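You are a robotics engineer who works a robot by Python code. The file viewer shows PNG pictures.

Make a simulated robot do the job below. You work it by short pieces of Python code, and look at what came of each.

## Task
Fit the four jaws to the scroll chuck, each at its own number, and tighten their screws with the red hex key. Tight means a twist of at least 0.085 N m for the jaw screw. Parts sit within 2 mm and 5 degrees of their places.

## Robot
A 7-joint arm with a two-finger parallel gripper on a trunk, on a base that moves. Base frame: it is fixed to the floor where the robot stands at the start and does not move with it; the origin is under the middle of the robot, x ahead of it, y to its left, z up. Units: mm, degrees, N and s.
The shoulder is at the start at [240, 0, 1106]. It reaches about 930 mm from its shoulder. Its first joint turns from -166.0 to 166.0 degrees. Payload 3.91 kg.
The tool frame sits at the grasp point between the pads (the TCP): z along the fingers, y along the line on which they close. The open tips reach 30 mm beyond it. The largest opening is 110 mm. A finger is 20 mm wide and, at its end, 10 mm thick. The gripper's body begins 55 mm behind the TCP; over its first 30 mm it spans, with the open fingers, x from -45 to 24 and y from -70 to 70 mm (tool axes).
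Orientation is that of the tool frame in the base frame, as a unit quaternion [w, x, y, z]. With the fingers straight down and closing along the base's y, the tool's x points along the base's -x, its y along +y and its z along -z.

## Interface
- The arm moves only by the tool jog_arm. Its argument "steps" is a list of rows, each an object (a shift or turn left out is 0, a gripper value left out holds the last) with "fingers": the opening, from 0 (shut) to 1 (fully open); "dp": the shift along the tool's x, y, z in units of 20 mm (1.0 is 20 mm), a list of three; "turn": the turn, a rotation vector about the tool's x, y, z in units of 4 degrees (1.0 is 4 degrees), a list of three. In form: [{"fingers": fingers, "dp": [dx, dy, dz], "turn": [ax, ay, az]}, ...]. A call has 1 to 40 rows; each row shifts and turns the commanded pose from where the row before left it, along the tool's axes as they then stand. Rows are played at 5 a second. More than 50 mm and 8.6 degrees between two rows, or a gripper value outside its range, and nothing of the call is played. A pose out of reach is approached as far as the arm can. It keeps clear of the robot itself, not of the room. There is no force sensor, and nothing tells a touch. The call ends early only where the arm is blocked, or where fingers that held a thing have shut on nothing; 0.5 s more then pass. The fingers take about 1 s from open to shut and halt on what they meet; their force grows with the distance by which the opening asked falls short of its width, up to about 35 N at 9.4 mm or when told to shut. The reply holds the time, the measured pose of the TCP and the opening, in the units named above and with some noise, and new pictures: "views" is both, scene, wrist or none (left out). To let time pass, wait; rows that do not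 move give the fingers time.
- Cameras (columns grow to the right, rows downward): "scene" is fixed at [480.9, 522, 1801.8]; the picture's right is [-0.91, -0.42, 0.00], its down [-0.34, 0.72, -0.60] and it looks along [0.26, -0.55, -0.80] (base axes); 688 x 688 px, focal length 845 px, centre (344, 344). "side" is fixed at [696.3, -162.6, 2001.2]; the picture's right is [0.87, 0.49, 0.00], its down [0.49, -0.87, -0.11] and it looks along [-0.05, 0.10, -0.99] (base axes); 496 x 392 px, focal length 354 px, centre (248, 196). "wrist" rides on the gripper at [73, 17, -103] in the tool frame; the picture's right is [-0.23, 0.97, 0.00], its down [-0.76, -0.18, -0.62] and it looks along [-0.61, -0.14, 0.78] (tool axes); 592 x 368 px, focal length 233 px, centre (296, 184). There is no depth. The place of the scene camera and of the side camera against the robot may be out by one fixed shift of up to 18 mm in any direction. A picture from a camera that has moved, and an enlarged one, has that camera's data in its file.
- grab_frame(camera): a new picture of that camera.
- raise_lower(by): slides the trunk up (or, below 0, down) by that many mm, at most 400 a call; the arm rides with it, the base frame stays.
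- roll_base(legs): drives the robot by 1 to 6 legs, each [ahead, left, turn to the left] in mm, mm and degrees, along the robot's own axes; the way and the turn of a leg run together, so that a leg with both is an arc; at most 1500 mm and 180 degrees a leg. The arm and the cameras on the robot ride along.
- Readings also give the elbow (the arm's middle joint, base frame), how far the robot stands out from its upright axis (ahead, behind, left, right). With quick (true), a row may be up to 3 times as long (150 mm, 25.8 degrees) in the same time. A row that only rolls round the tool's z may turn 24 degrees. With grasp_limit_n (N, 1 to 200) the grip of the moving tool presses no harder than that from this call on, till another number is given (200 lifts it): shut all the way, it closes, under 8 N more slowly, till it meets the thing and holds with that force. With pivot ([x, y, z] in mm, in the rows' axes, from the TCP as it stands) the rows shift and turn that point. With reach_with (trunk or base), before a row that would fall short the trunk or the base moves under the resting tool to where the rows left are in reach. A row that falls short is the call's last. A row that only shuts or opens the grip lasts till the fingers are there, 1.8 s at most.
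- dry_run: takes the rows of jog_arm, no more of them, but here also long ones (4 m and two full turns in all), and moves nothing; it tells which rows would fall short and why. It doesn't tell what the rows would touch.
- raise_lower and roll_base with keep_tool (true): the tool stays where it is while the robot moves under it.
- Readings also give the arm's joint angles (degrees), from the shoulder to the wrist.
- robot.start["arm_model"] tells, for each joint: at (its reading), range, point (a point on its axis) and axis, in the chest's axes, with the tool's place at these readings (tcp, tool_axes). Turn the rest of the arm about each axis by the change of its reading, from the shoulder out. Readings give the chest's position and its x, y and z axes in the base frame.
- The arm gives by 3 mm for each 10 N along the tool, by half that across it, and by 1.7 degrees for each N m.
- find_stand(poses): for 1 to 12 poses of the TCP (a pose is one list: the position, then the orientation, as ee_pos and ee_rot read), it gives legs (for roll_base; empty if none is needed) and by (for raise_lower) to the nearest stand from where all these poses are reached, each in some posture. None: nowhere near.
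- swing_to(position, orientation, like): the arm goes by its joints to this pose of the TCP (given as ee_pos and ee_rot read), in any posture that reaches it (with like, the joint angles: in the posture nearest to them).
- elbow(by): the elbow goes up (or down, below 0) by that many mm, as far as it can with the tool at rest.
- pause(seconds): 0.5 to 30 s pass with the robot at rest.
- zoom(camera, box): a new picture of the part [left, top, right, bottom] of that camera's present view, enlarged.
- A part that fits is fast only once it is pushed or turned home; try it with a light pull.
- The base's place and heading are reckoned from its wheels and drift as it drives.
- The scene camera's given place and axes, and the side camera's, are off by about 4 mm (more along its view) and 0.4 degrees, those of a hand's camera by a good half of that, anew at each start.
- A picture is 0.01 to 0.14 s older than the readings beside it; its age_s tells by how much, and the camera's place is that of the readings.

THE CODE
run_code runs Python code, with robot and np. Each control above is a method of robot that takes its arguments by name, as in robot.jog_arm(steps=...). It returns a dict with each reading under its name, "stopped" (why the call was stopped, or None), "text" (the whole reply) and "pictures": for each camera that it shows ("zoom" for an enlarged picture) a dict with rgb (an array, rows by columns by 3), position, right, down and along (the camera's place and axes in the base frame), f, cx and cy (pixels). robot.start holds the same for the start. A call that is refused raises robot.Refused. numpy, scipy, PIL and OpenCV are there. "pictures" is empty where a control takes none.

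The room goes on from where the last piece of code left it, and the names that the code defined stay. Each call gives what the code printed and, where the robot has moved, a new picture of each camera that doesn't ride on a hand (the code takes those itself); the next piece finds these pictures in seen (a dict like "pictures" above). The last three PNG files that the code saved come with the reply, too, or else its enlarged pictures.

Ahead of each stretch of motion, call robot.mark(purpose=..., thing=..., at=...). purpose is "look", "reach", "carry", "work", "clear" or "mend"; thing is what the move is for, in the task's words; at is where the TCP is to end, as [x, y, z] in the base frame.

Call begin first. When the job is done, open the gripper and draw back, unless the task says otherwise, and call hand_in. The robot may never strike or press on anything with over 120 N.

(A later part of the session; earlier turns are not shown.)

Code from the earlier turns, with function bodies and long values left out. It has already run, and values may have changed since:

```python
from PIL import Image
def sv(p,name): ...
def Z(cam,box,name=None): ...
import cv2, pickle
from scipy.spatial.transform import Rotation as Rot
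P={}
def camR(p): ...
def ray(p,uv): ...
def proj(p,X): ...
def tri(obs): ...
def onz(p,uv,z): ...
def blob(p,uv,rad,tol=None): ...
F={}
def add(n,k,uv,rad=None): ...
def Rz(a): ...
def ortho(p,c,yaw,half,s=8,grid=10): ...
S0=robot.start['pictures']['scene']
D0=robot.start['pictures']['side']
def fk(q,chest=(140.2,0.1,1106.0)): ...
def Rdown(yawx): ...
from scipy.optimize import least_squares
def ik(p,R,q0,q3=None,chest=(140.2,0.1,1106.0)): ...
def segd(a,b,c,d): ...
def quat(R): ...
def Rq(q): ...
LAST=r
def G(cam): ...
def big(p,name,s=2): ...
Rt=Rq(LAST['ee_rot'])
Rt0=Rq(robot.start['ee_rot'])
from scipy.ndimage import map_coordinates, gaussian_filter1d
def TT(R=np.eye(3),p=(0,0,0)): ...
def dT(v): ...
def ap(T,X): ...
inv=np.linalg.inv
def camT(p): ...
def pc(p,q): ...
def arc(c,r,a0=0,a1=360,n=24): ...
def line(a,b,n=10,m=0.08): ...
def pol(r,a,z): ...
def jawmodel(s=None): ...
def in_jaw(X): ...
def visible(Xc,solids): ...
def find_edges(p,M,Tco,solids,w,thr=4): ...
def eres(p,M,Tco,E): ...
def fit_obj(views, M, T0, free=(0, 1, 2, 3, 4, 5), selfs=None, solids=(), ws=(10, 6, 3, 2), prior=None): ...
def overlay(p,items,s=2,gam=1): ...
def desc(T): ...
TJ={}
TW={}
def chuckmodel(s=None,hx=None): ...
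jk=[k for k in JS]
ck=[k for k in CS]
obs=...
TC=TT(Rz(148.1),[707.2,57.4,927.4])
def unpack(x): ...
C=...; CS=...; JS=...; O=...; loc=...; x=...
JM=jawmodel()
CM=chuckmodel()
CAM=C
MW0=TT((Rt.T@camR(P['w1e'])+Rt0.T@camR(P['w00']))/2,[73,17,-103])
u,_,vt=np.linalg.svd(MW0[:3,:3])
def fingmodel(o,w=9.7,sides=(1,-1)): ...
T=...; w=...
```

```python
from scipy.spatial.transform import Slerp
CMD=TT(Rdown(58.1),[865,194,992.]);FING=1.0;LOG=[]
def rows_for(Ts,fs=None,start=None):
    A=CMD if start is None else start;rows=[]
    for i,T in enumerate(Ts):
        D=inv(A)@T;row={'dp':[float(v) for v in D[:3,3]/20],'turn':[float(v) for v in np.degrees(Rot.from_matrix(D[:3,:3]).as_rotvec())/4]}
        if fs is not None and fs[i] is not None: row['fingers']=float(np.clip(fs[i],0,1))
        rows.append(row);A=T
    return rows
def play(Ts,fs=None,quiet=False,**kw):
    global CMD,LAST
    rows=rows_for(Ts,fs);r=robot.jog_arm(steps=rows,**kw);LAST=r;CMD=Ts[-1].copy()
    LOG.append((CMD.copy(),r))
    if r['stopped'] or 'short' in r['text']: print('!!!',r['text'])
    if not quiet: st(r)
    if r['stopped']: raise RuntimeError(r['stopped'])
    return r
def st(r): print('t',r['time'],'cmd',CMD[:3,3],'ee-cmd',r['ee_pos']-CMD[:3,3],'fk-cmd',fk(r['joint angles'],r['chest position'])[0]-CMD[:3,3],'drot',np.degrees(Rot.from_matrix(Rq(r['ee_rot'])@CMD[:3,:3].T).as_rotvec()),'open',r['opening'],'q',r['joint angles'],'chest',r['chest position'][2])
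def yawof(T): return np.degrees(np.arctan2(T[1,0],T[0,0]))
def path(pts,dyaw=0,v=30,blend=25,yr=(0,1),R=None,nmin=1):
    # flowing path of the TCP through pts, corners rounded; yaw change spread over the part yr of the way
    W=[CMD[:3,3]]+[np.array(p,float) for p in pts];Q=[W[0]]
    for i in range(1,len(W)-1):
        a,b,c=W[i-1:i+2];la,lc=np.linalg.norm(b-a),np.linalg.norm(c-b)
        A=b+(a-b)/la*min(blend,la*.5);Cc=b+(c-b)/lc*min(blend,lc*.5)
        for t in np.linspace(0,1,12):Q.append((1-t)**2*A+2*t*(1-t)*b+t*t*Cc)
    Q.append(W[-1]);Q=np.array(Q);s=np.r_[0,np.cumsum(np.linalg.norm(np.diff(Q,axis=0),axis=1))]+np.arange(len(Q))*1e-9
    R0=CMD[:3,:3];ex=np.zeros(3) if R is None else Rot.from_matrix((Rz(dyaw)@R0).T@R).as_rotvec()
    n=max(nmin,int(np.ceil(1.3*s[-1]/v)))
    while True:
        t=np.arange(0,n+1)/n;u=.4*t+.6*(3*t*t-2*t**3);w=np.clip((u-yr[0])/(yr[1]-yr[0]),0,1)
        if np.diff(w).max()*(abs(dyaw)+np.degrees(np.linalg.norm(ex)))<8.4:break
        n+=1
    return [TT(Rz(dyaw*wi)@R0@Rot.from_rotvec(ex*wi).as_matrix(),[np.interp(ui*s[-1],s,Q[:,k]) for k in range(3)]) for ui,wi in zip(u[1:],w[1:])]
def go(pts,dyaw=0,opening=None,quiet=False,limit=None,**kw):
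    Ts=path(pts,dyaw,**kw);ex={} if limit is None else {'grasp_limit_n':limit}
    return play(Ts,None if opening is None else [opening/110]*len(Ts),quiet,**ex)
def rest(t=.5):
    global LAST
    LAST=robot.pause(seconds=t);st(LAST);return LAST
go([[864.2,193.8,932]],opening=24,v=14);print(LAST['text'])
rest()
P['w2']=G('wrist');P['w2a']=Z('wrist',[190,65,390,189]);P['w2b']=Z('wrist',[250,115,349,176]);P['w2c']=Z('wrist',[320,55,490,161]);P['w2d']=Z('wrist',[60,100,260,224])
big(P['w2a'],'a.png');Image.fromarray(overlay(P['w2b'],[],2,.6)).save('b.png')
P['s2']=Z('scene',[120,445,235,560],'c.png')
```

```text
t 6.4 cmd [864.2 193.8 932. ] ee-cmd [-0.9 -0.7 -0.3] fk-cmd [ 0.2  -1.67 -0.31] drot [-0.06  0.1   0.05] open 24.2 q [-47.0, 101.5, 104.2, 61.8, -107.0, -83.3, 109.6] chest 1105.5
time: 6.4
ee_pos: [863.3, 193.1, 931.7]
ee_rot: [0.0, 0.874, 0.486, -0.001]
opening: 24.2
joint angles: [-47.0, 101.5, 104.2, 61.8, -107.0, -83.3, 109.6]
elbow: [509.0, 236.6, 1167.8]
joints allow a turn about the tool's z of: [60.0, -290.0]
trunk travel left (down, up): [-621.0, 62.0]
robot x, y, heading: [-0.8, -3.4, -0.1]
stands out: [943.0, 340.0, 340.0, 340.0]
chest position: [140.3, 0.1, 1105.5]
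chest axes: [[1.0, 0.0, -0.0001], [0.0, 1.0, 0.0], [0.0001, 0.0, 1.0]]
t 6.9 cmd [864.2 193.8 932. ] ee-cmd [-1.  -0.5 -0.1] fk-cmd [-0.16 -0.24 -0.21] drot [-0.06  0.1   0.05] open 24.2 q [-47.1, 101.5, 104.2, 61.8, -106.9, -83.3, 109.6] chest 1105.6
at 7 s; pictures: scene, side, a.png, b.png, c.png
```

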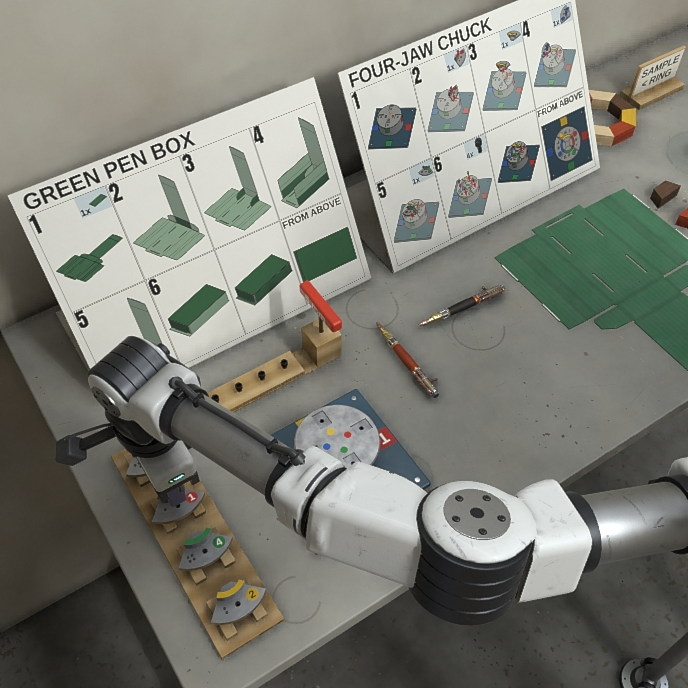

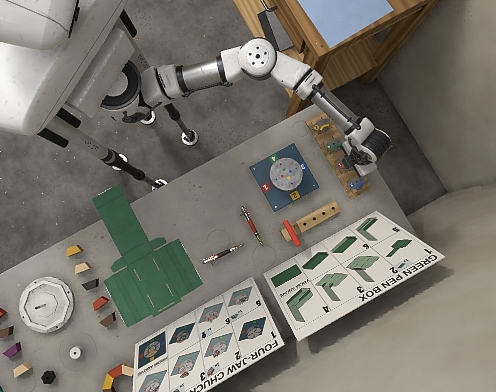

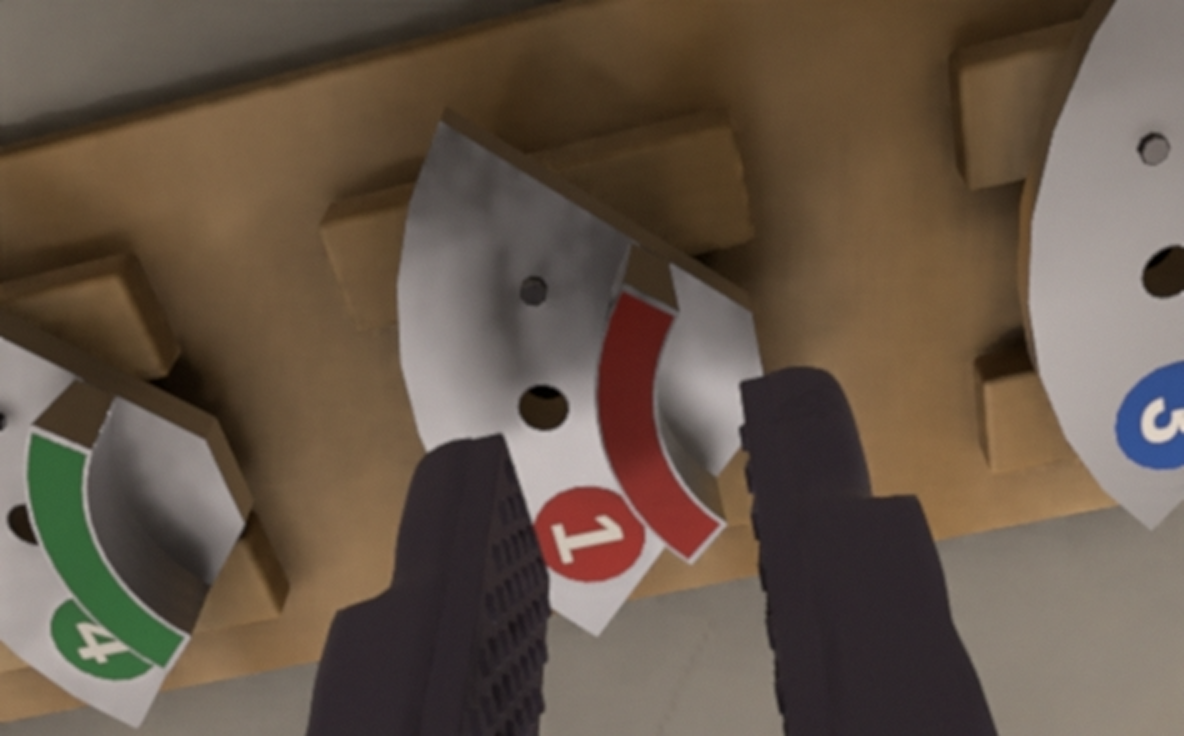

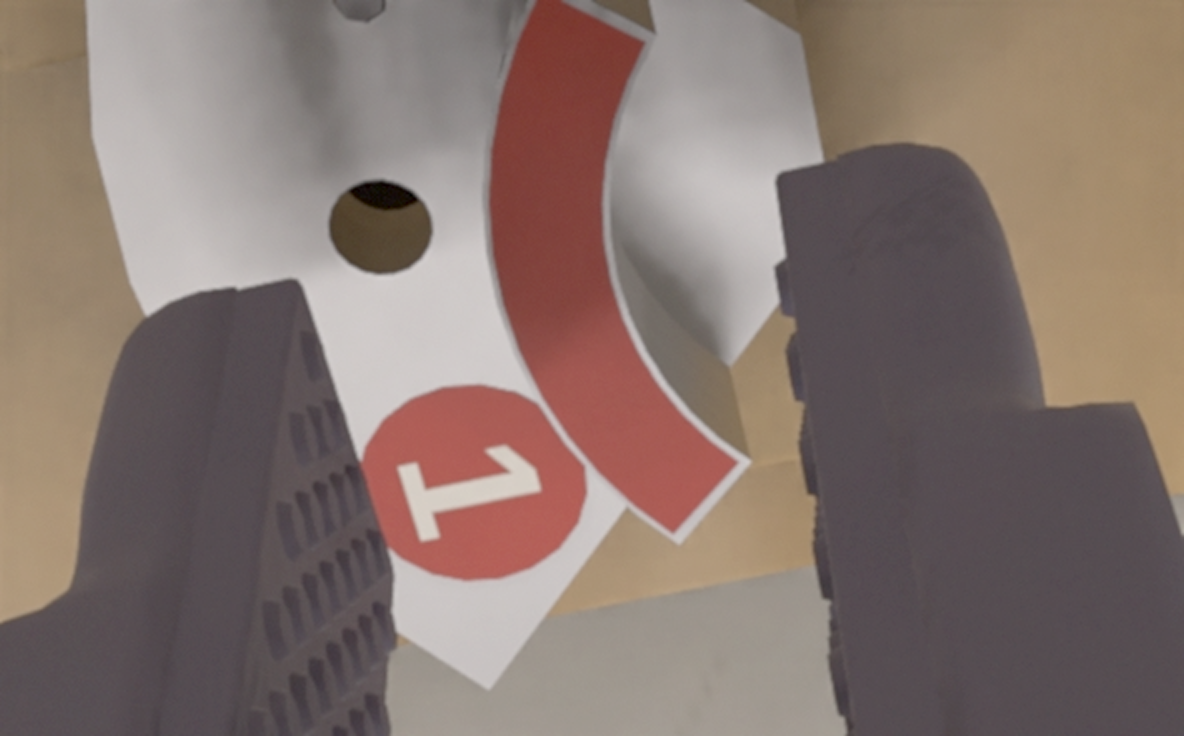

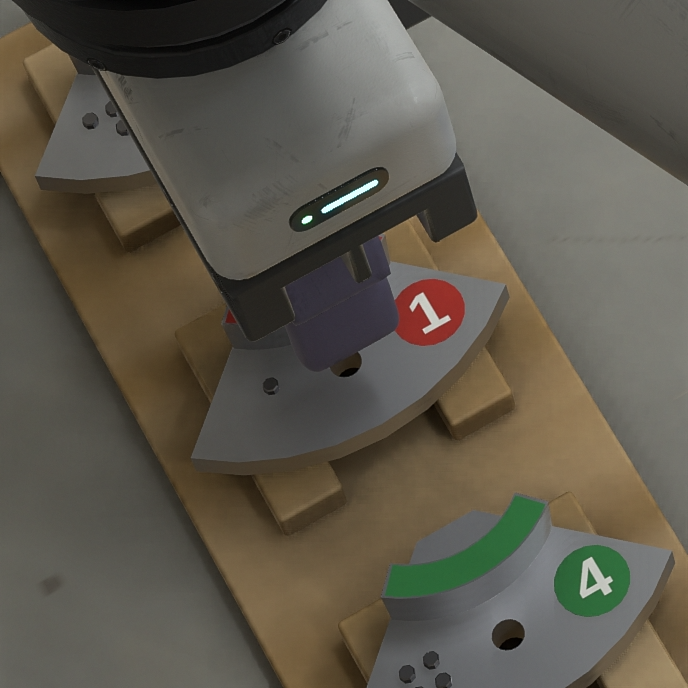

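```python
FO=[('w1e',110,1,'c',(156.5,84)),('w1e',110,1,'n',(193.5,75.5)),('w1e',110,1,'f',(154.5,253)),('w1f',110,-1,'c',(314.5,70.5)),('w1f',110,-1,'n',(284.5,75.5)),('w1f',110,-1,'f',(387.5,207.5)),
('w2b',24.1,1,'c',(388.5,86.5)),('w2b',24.1,1,'n',(419,79.5)),('w2b',24.1,-1,'c',(149.5,139)),('w2b',24.1,-1,'n',(118.5,145)),('w2b',24.1,-1,'f',(198,289))]
def f(x):
    M=TT(p=x[:3])@MW0@dT(np.r_[0,0,0,x[3:6]]);w,d,d2=x[6:];r=[]
    for k,o,g,t,uv in FO:
        X=[-w if t=='f' else w,g*(o/2+(d2 if t=='n' else d)),30];r+=list((pc(P[k],ap(inv(M),X))-uv)/(1.5 if t=='f' else .6))
    return np.r_[r,x[:3]/2.5,x[3:6]/.2]
s=least_squares(f,np.r_[np.zeros(6),9.7,.5,3]);print(s.x,s.fun)
MW=TT(p=s.x[:3])@MW0@dT(np.r_[0,0,0,s.x[3:6]])
def in_fing(o):
    def fn(X):
        y=np.abs(X[...,1])-o/2
        return (np.abs(X[...,0])<10.8)&(X[...,2]<31)&(y>-.5)&((y<10.8)|((y<15.5)&(X[...,2]<12)))|((X[...,2]<-42)&(X[...,0]<25.5)&(X[...,0]>-46)&(np.abs(X[...,1])<72))
    return fn
Tt=CMD.copy()
T,e=fit_obj([(P[k],MW) for k in('w2a','w2b')],JM,inv(Tt)@TT(p=[-3.5,1.3,0])@O[1],(0,1,2,5),in_jaw,[(in_fing(24),np.eye(4))],ws=(16,10,6,3))
T,e=fit_obj([(P[k],MW) for k in('w2a','w2b')],JM,T,range(6),in_jaw,[(in_fing(24),np.eye(4))],ws=(6,3,2));print('tool in jaw',desc(inv(T)),e,'\n jaw in cmd frame',desc(Tt@T))
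def tm(T,M): return np.c_[ap(T,M[:,:3]),M[:,3:6]@T[:3,:3].T,M[:,6]]
ALLJ=np.vstack([tm(O[j],JM) for j in(1,2,3,4)])
def in_all(X): return np.any([in_jaw(ap(inv(O[j]),X)) for j in(1,2,3,4)],0)
T2,e=fit_obj([(P[k],MW) for k in('w2a','w2c','w2d')],ALLJ,T@inv(O[1]),range(6),in_all,[(in_fing(24),np.eye(4))],ws=(6,3,2));print('tool2 in world',desc(inv(T2)),e)
print('tool1 in world',desc(CAM['w']@inv(MW)))
Image.fromarray(overlay(P['w2a'],[ap(inv(MW)@T2,ALLJ[:,:3])])).save('a.png')
```

```text
[ 0.9  -1.17 -0.67 -0.03 -0.13  0.22  9.69  0.75  4.19] [ 0.73 -0.54 -1.16  0.65  0.96  0.72 -1.1  -0.87  1.12  1.16 -0.47  0.37 -1.85  0.36  2.13  0.13  0.08 -1.11 -0.06  0.13 -0.2  -0.88  0.36 -0.47 -0.27 -0.13
 -0.64  1.11]
tool in jaw p=[23.36  1.03 52.15] yaw=270.05 ztilt=[-0.2   0.04] (284, 0.28, 275) 
 jaw in cmd frame p=[884.43 182.44 879.77] yaw=148.05 ztilt=[ 0.15 -0.14]
tool2 in world p=[866.55 191.84 930.59] yaw=58.22 ztilt=[-0.09 -0.06] (840, 0.24, 773)
tool1 in world p=[867.58 192.2  990.52] yaw=58.14 ztilt=[-0.09  0.02]
at 7 s; pictures: a.png
```

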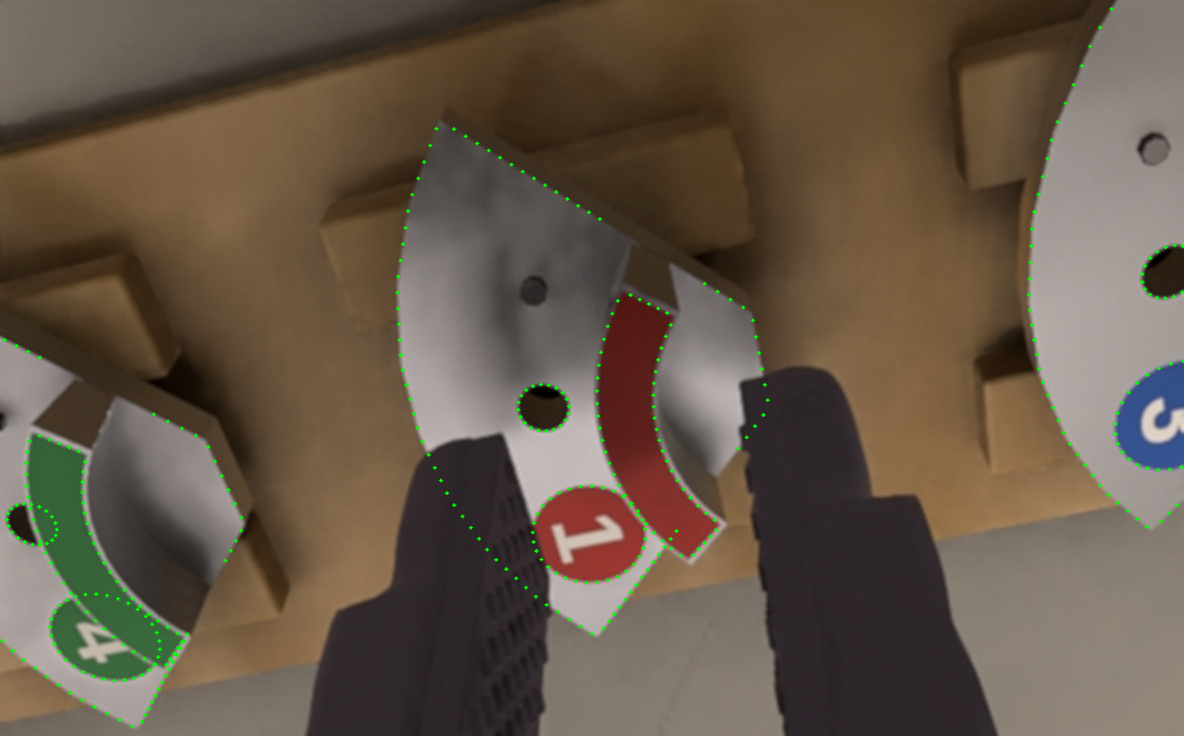

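```python
def in_jaw(X):
    r=np.hypot(X[...,0],X[...,1]);w=np.abs(X[...,1])<X[...,0]-1.5
    return w&(r>20.3)&(r<27.8)&(X[...,2]<JS['H']-.1)&(X[...,2]>-6)|w&(r<50.7)&(X[...,0]>7.9)&(X[...,2]<-.1)&(X[...,2]>-6)
OFFT=CMD[:3,3]-inv(T2)[:3,3];print(OFFT)
g=ap(O[1],[22.7,0,31.6])+OFFT
robot.mark(purpose='reach',thing='jaw 1',at=list(g))
def grip(o,**kw): return play([CMD.copy()],[o/110],**kw)
Ts=path([g],v=8);play(Ts+[Ts[-1]],[None]*len(Ts)+[0]);print(LAST['text'])
rest()
P['w3a']=Z('wrist',[190,75,400,205]);P['w3b']=Z('wrist',[235,90,355,165])
def heldjaw(ks,T0=None,extra=()):
    T=inv(TT(Rdown(270),[22.7,0,31.6])) if T0 is None else T0
    so=[(in_fing(LAST['opening']),np.eye(4))]+list(extra)
    T,e=fit_obj([(P[k],MW) for k in ks],JM,T,(0,1,2,5),in_jaw,so,ws=(14,8,5))
    T,e=fit_obj([(P[k],MW) for k in ks],JM,T,range(6),in_jaw,so,ws=(6,3,2));print('tool in jaw',desc(inv(T)),e);return T
H=heldjaw(('w3a','w3b'))
Image.fromarray(overlay(P['w3a'],[ap(inv(MW)@H,JM[:,:3])])).save('a.png')
```

```text
[-2.35  1.96  1.41]
t 8.7 cmd [865.2  194.49 911.77] ee-cmd [ 0.7   0.01 -0.87] fk-cmd [0.25 0.13 0.51] drot [-0.06  0.1   0.05] open 8.9 q [-46.9, 99.7, 104.6, 61.5, -105.5, -82.1, 109.6] chest 1105.6
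time: 8.7
ee_pos: [865.9, 194.5, 910.9]
ee_rot: [0.0, 0.874, 0.486, -0.001]
opening: 8.9
joint angles: [-46.9, 99.7, 104.6, 61.5, -105.5, -82.1, 109.6]
elbow: [508.9, 236.8, 1158.7]
joints allow a turn about the tool's z of: [60.0, -290.0]
trunk travel left (down, up): [-621.0, 62.0]
robot x, y, heading: [-0.8, -3.4, -0.1]
stands out: [944.0, 340.0, 340.0, 340.0]
chest position: [140.2, 0.1, 1105.6]
chest axes: [[1.0, 0.0, 0.0], [0.0, 1.0, 0.0], [0.0, 0.0, 1.0]]
t 9.2 cmd [865.2  194.49 911.77] ee-cmd [ 0.7   0.01 -0.87] fk-cmd [0.25 0.13 0.51] drot [-0.06  0.1   0.05] open 8.9 q [-46.9, 99.7, 104.6, 61.5, -105.5, -82.1, 109.6] chest 1105.6
tool in jaw p=[22.5  -0.41 32.31] yaw=269.12 ztilt=[-0.23 -0.16] (141, 0.11, 137)
at 9 s; pictures: scene, side, a.png
```

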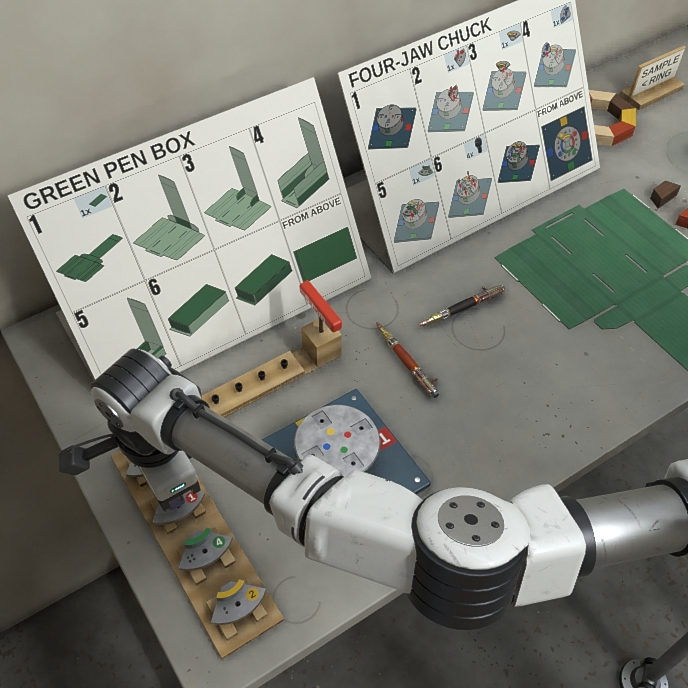

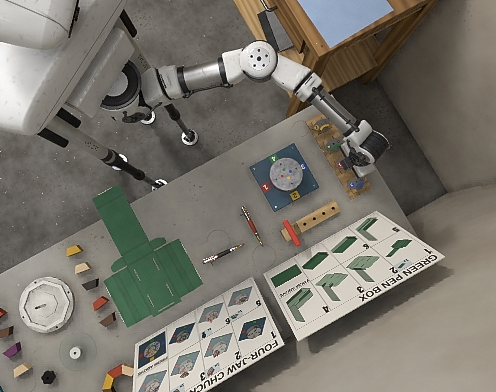

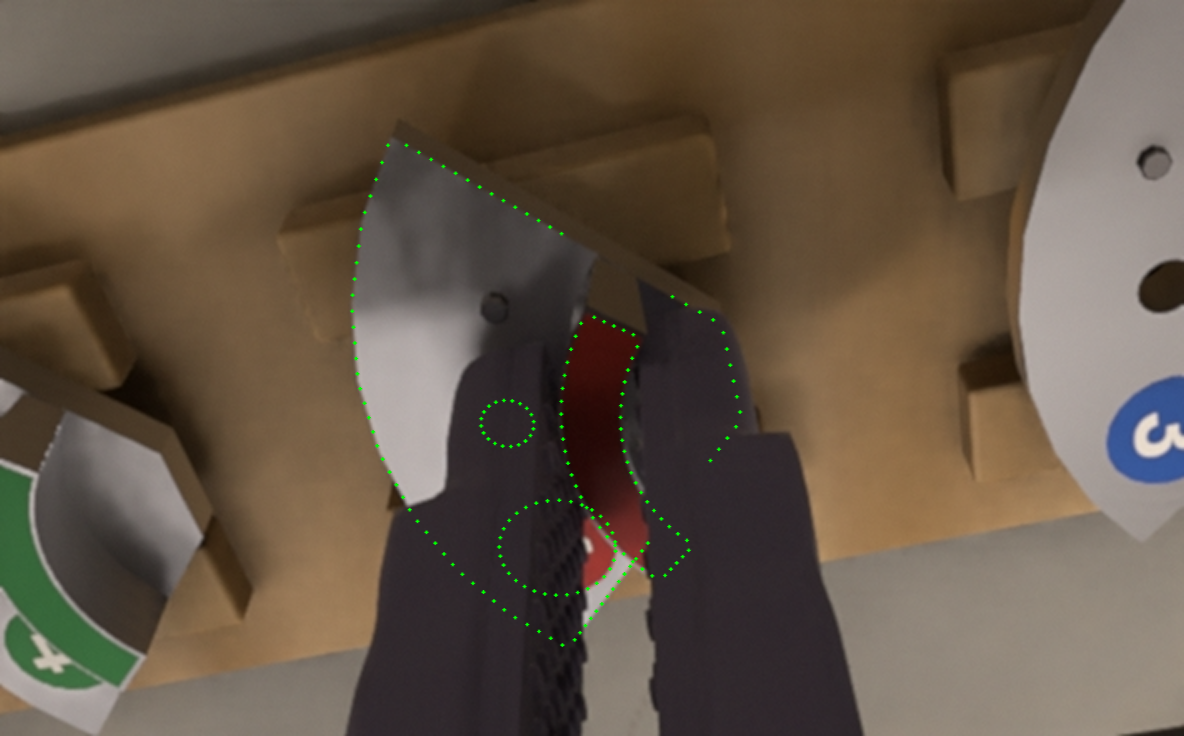

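```python
ANG={4:0,1:90,2:180,3:270};TH=6.
def seat(j): return O[0]@TT(Rz(ANG[j]),[0,0,TH])
def wrap(a): return (a+180)%360-180
tg=seat(1)@inv(H);pe=tg[:3,3]+OFFT;dy=wrap(yawof(tg)-yawof(CMD));print(pe,dy)
robot.mark(purpose='carry',thing='jaw 1',at=list(pe))
p0=CMD[:3,3]
Ts=path([p0+[0,0,85],pe+[0,0,40],pe+[0,0,15]],dy,v=32,blend=60,yr=(.1,.92))
print(robot.dry_run(steps=rows_for(Ts))['text'])
play(Ts);rest()
P['w4']=G('wrist');P['w4a']=Z('wrist',[210,70,420,200]);P['w4b']=Z('wrist',[235,90,355,165]);P['w4c']=Z('wrist',[290,75,440,168])
big(P['w4a'],'a.png');P['s4']=Z('scene',[280,385,395,500],'b.png')
```

```text
[694.38  44.93 968.57] 89.15549204167951
every row is in reach
t 13.1 cmd [694.38  44.93 983.57] ee-cmd [ 0.42 -0.53 -0.17] fk-cmd [ 0.04 -0.02  0.01] drot [ 0.03  0.11 -0.03] open 8.8 q [-62.6, 105.8, 88.2, 111.3, -105.5, -86.1, -15.5] chest 1105.6
t 13.6 cmd [694.38  44.93 983.57] ee-cmd [ 0.52 -0.53 -0.67] fk-cmd [0.31 0.22 0.01] drot [ 0.17  0.19 -0.14] open 8.8 q [-62.6, 105.8, 88.2, 111.3, -105.4, -86.1, -15.5] chest 1105.6
at 14 s; pictures: scene, side, a.png, b.png
```

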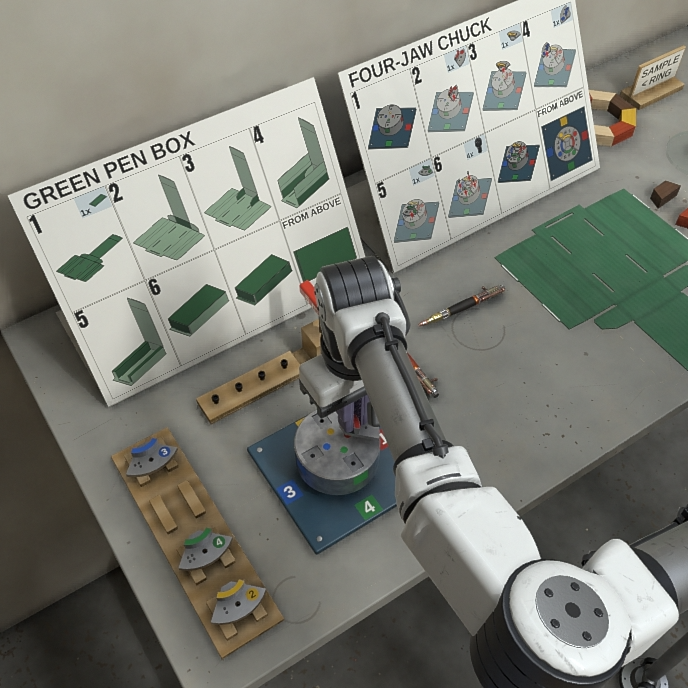

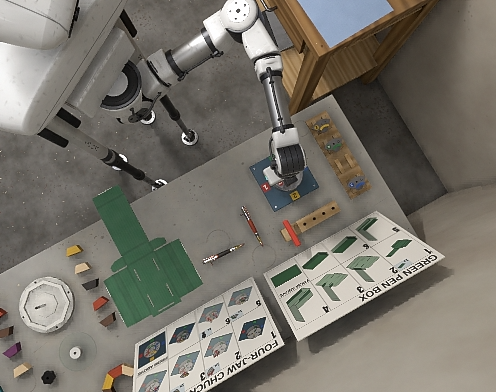

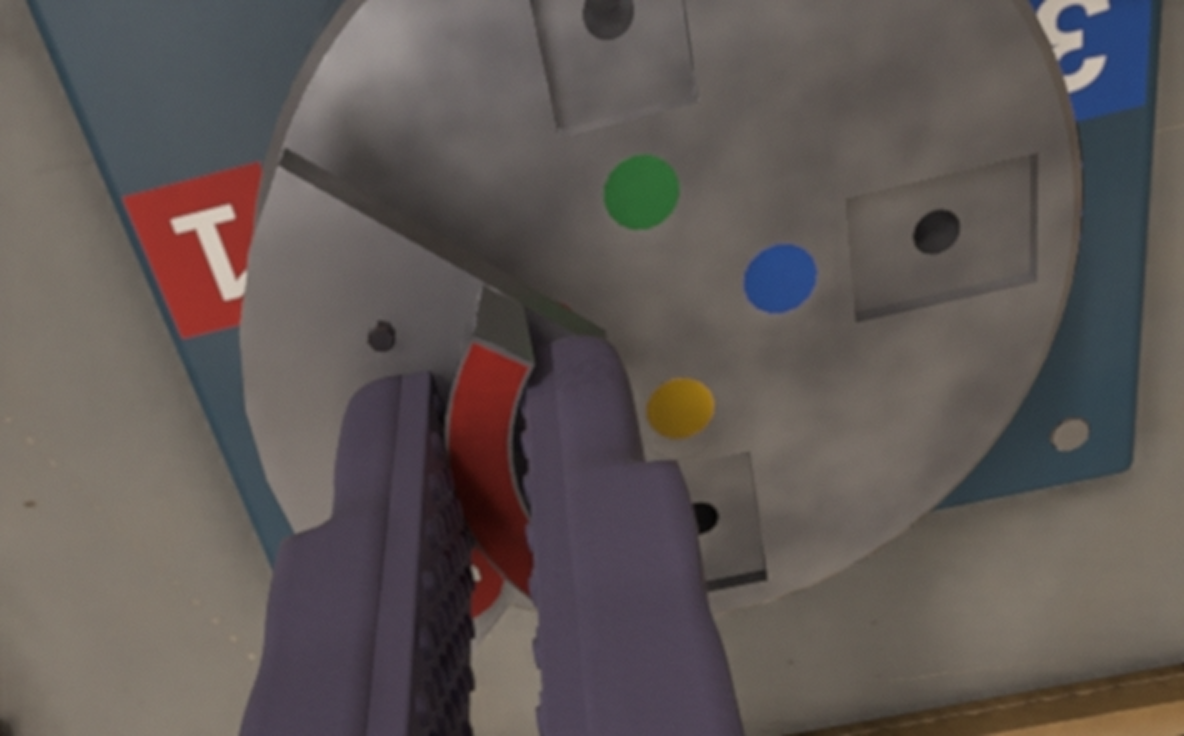

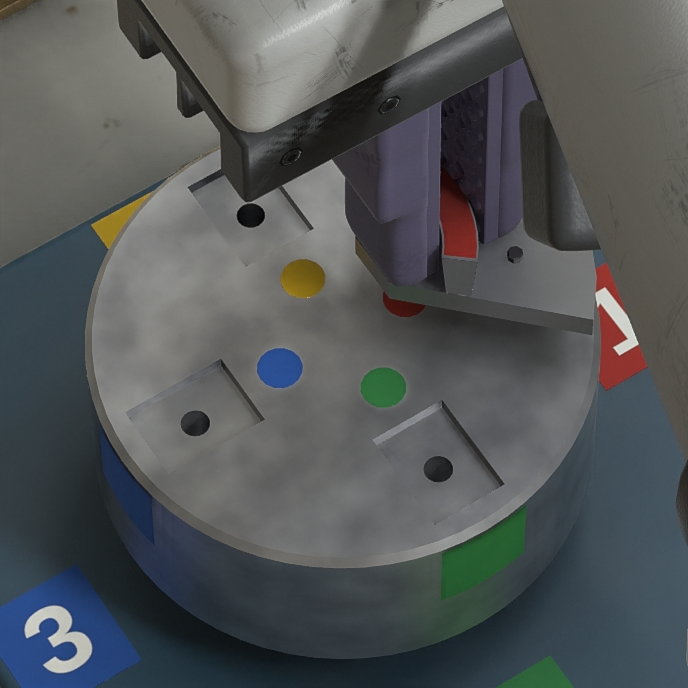

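```python
P['w4d']=Z('wrist',[250,40,400,133])
H=heldjaw(('w4a','w4b'),H)
PLACED=[]
def chuck_in_tool(ks,H=None,T0=None,extra=(),ws=(14,8,5)):
    T=inv(CMD)@TT(p=OFFT)@O[0] if T0 is None else T0
    M=np.vstack([CM]+[tm(inv(O[0])@JP[j],JM) for j in PLACED])
    def selfs(X): 
        v=np.zeros(X.shape[:-1],bool)
        for j in PLACED:v|=in_jaw(ap(inv(JP[j])@O[0],X))
        return v
    so=[(in_fing(LAST['opening']),np.eye(4))]+([(in_jaw,H)] if H is not None else [])+list(extra)
    V=[(P[k],MW) for k in ks]
    T,e=fit_obj(V,M,T,(0,1,2,5),selfs,so,ws=ws)
    T,e=fit_obj(V,M,T,range(6),selfs,so,ws=(5,3,2));W=O[0]@inv(T);print('tool in world',desc(W),e,'cmd-world',CMD[:3,3]-W[:3,3],round(wrap(yawof(CMD)-yawof(W)),2));return T,M
JP={}
Tc,M=chuck_in_tool(('w4a','w4c','w4d'),H)
print('jaw in seat frame',desc(inv(seat(1))@O[0]@inv(Tc)@H))
Image.fromarray(overlay(P['w4a'],[ap(inv(MW)@H,JM[:,:3]),ap(inv(MW)@Tc,M[:,:3])])).save('a.png')
Jw=O[0]@inv(Tc)@H
bot=line([7.91,-6.26,-6],[36.88,-35.22,-6],20)[:,:3]
Image.fromarray(overlay(P['s4'],[ap(inv(CAM['s'])@Jw,JM[:,:3]),ap(inv(CAM['s'])@O[0],CM[:,:3]),ap(inv(CAM['s'])@Jw,bot)])).save('b.png')
```

```text
tool in jaw p=[22.54 -0.52 32.29] yaw=268.98 ztilt=[-0.21  0.03] (131, 0.09, 128)
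tool in world p=[697.45  43.37 982.28] yaw=147.26 ztilt=[-0.1   0.09] (506, 0.12, 489) cmd-world [-3.07  1.55  1.28] -0.01
jaw in seat frame p=[-0.65  0.36 15.07] yaw=0.15 ztilt=[-0.19  0.16]
at 14 s; pictures: a.png, b.png
```

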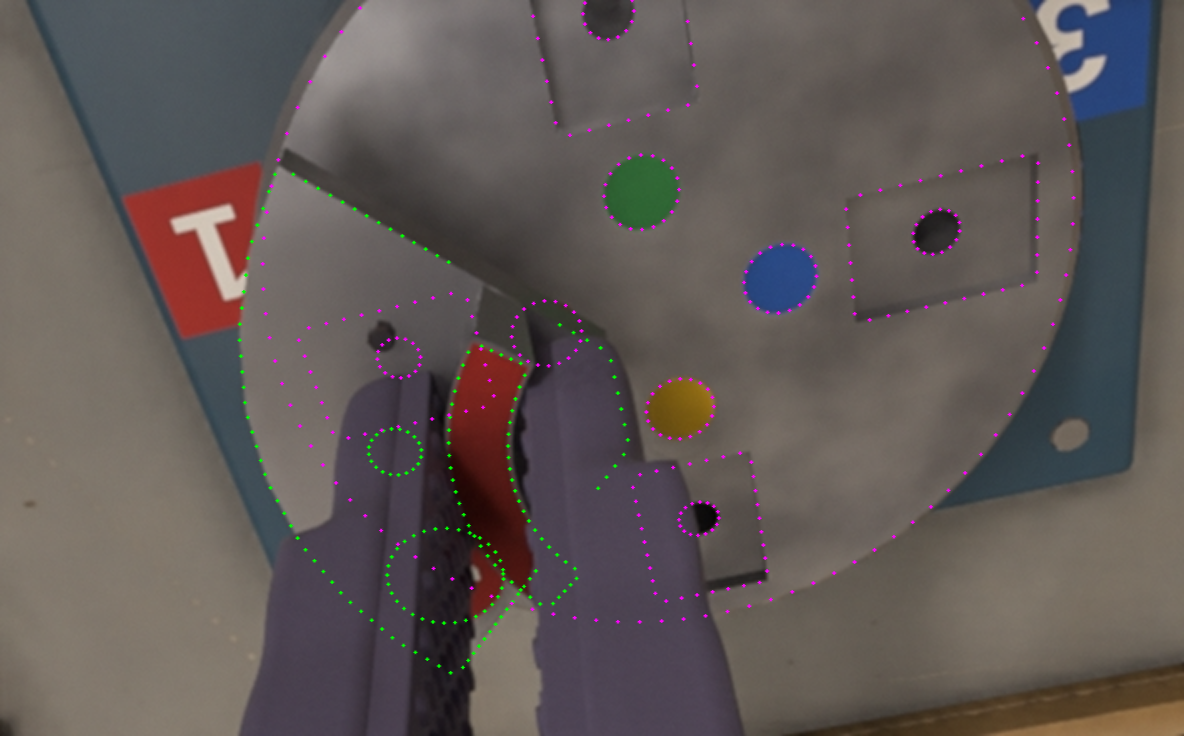

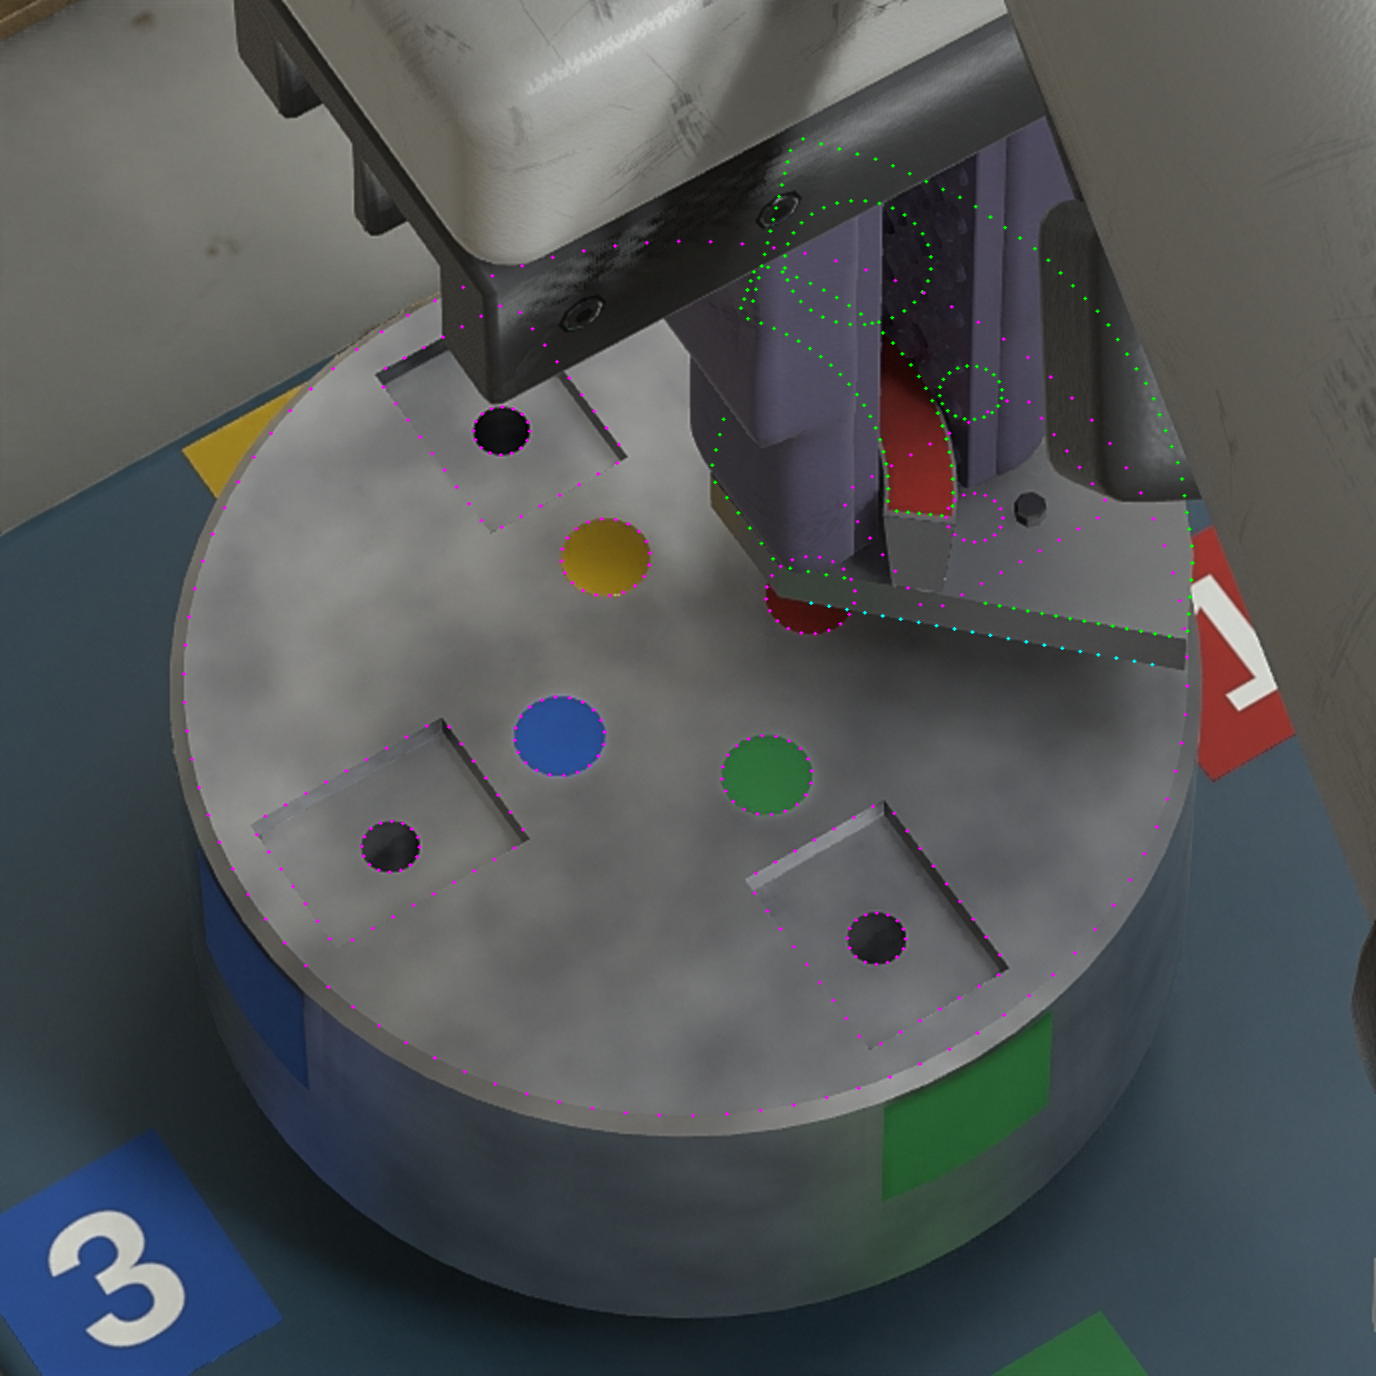

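```python
def cmd_for(Wtarget,Wnow):
    # commanded pose (upright kept) that brings the tool from world pose Wnow to Wtarget
    return CMD[:3,3]+Wtarget[:3,3]-Wnow[:3,3]
def seat_move(j,Tc,H):
    W=O[0]@inv(Tc);Jw=W@H;dy=wrap(yawof(seat(j))-yawof(Jw))
    ten=[35,0,-8];a=ap(Jw,ten);b=ap(seat(j),ten)
    return CMD[:3,3]+b-(W[:3,3]+Rz(dy)@(a-W[:3,3])),dy
pe,dy=seat_move(1,Tc,H);OFFT_tray=OFFT.copy();OFFT=CMD[:3,3]-(O[0]@inv(Tc))[:3,3];print(pe,dy)
robot.mark(purpose='carry',thing='jaw 1',at=list(pe))
go([pe+[0,0,8],pe],dy,v=3.5,blend=2);rest()
def look_seat(j,H,held=True,boxes=([210,70,420,200],[235,90,355,165],[250,45,420,151])):
    for k,b in zip('abc',boxes):P['x'+k]=Z('wrist',b)
    H=heldjaw(('xa','xb'),H);Tc,M=chuck_in_tool(('xa','xc'),H)
    D=inv(seat(j))@O[0]@inv(Tc)@H;print('jaw in seat frame',desc(D),'hole',ap(D,[35,0,0]))
    Image.fromarray(overlay(P['xa'],[ap(inv(MW)@H,JM[:,:3]),ap(inv(MW)@Tc,M[:,:3])])).save('a.png');return H,Tc
H,Tc=look_seat(1,H)
P['s5']=Z('scene',[280,385,395,500],'b.png')
```

```text
[693.72  44.6  968.37] -0.1498451341030318
t 15.0 cmd [693.72  44.6  968.37] ee-cmd [ 0.58  0.3  -0.67] fk-cmd [ 0.02  0.03 -0.17] drot [0.17 0.19 0.01] open 8.8 q [-62.5, 104.6, 89.6, 112.0, -103.8, -85.1, -16.1] chest 1105.6
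t 15.5 cmd [693.72  44.6  968.37] ee-cmd [ 0.48  0.2  -0.57] fk-cmd [ 0.02  0.03 -0.17] drot [0.17 0.19 0.01] open 8.8 q [-62.5, 104.6, 89.6, 112.0, -103.8, -85.1, -16.1] chest 1105.6
tool in jaw p=[22.54 -0.51 32.27] yaw=268.98 ztilt=[-0.2   0.02] (135, 0.09, 130)
tool in world p=[696.55  42.99 967.48] yaw=147.26 ztilt=[-0.08  0.01] (342, 0.1, 335) cmd-world [-2.83  1.61  0.89] -0.15
jaw in seat frame p=[ 0.18 -0.17  0.27] yaw=0.14 ztilt=[-0.24  0.1 ] hole [35.18 -0.09  0.42]
at 15 s; pictures: scene, side, a.png, b.png
```

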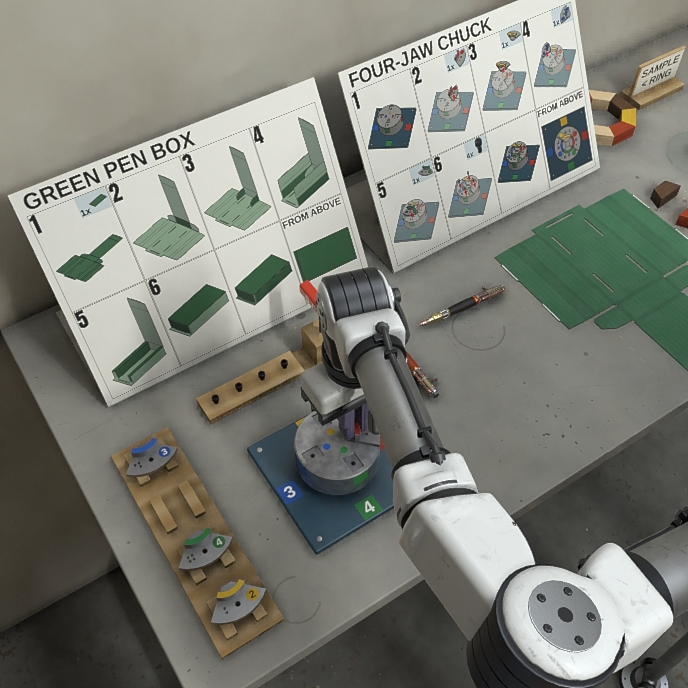

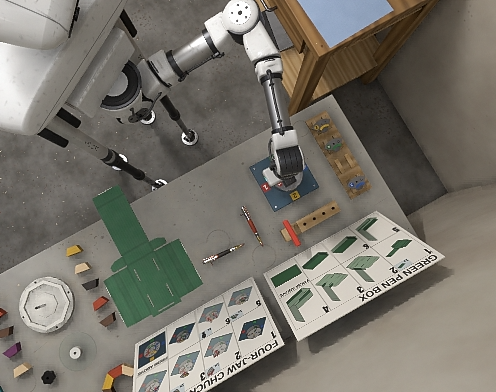

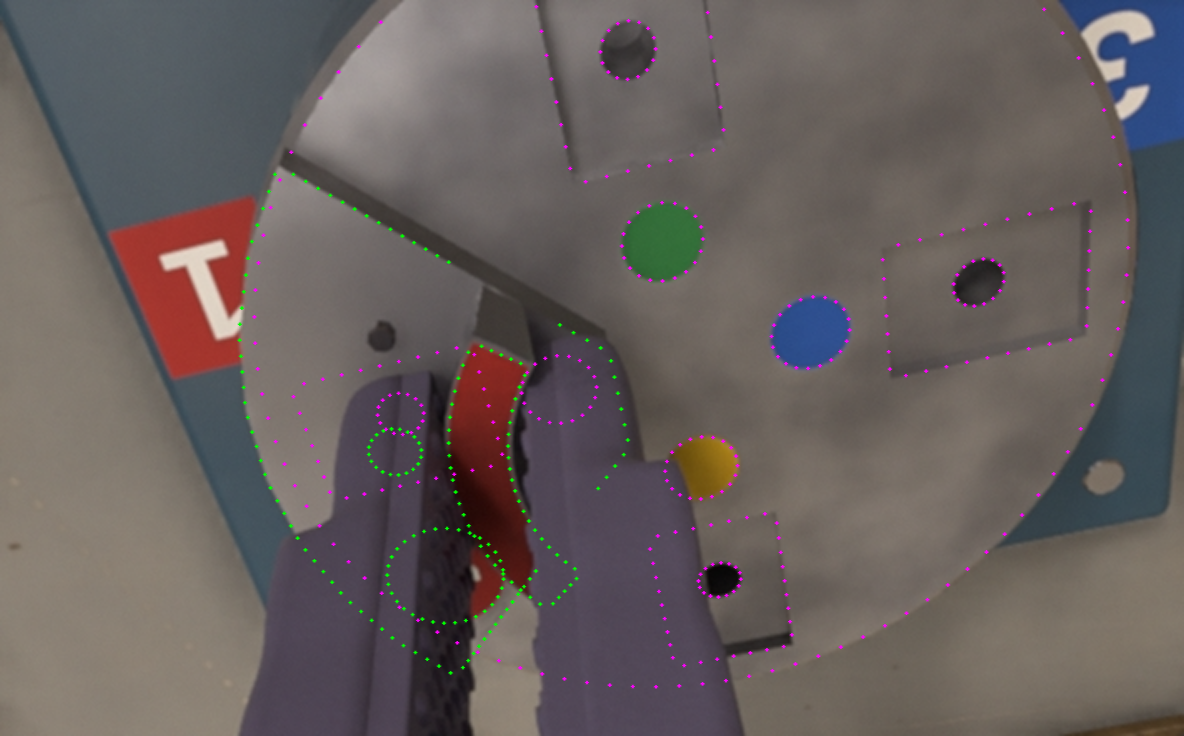

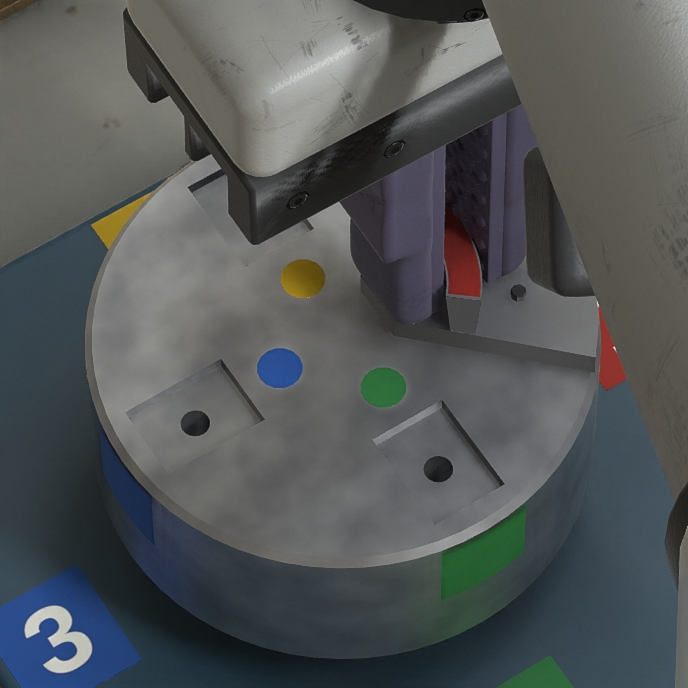

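```python
robot.mark(purpose='work',thing='jaw 1',at=list(pe))
go([pe+[0,0,-4]],v=2);rest();H,Tc=look_seat(1,H)
go([pe+[0,0,1.0]],v=2.5);rest();H,Tc=look_seat(1,H)
```

```text
t 16.1 cmd [693.72  44.6  964.37] ee-cmd [0.48 0.3  2.83] fk-cmd [ 0.07 -0.2   3.16] drot [-0.11  0.03  0.01] open 8.8 q [-62.5, 104.4, 89.6, 112.0, -103.6, -85.0, -16.1] chest 1105.8
t 16.6 cmd [693.72  44.6  964.37] ee-cmd [0.48 0.3  2.83] fk-cmd [-0.17  0.07  3.06] drot [-0.11  0.03  0.01] open 8.8 q [-62.5, 104.4, 89.6, 112.0, -103.6, -85.1, -16.1] chest 1105.7
tool in jaw p=[22.55 -0.52 32.3 ] yaw=268.98 ztilt=[-0.26 -0.02] (132, 0.07, 126)
tool in world p=[696.58  43.14 966.93] yaw=147.27 ztilt=[ 0.04 -0.08] (336, 0.1, 330) cmd-world [-2.86  1.47 -2.55] -0.16
jaw in seat frame p=[ 0.06 -0.12 -0.34] yaw=0.15 ztilt=[-0.31 -0.09] hole [35.06 -0.03 -0.15]
t 17.7 cmd [693.72  44.6  969.37] ee-cmd [ 0.48 -0.6  -0.07] fk-cmd [ 0.39  0.13 -0.26] drot [0.03 0.11 0.01] open 8.8 q [-62.5, 104.5, 89.4, 111.9, -103.8, -85.3, -16.1] chest 1105.5
t 18.2 cmd [693.72  44.6  969.37] ee-cmd [ 0.48 -0.5   0.03] fk-cmd [ 0.39  0.13 -0.16] drot [0.03 0.11 0.01] open 8.8 q [-62.5, 104.5, 89.4, 111.9, -103.8, -85.3, -16.1] chest 1105.6
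tool in jaw p=[22.55 -0.52 32.3 ] yaw=268.99 ztilt=[-0.26 -0.  ] (134, 0.08, 128)
tool in world p=[696.75  43.12 968.18] yaw=147.27 ztilt=[-0.05  0.04] (345, 0.1, 340) cmd-world [-3.03  1.48  1.19] -0.16
jaw in seat frame p=[-0.04 -0.05  0.94] yaw=0.14 ztilt=[-0.26  0.06] hole [34.96  0.04  1.09]
at 18 s; pictures: scene, side, a.png
```

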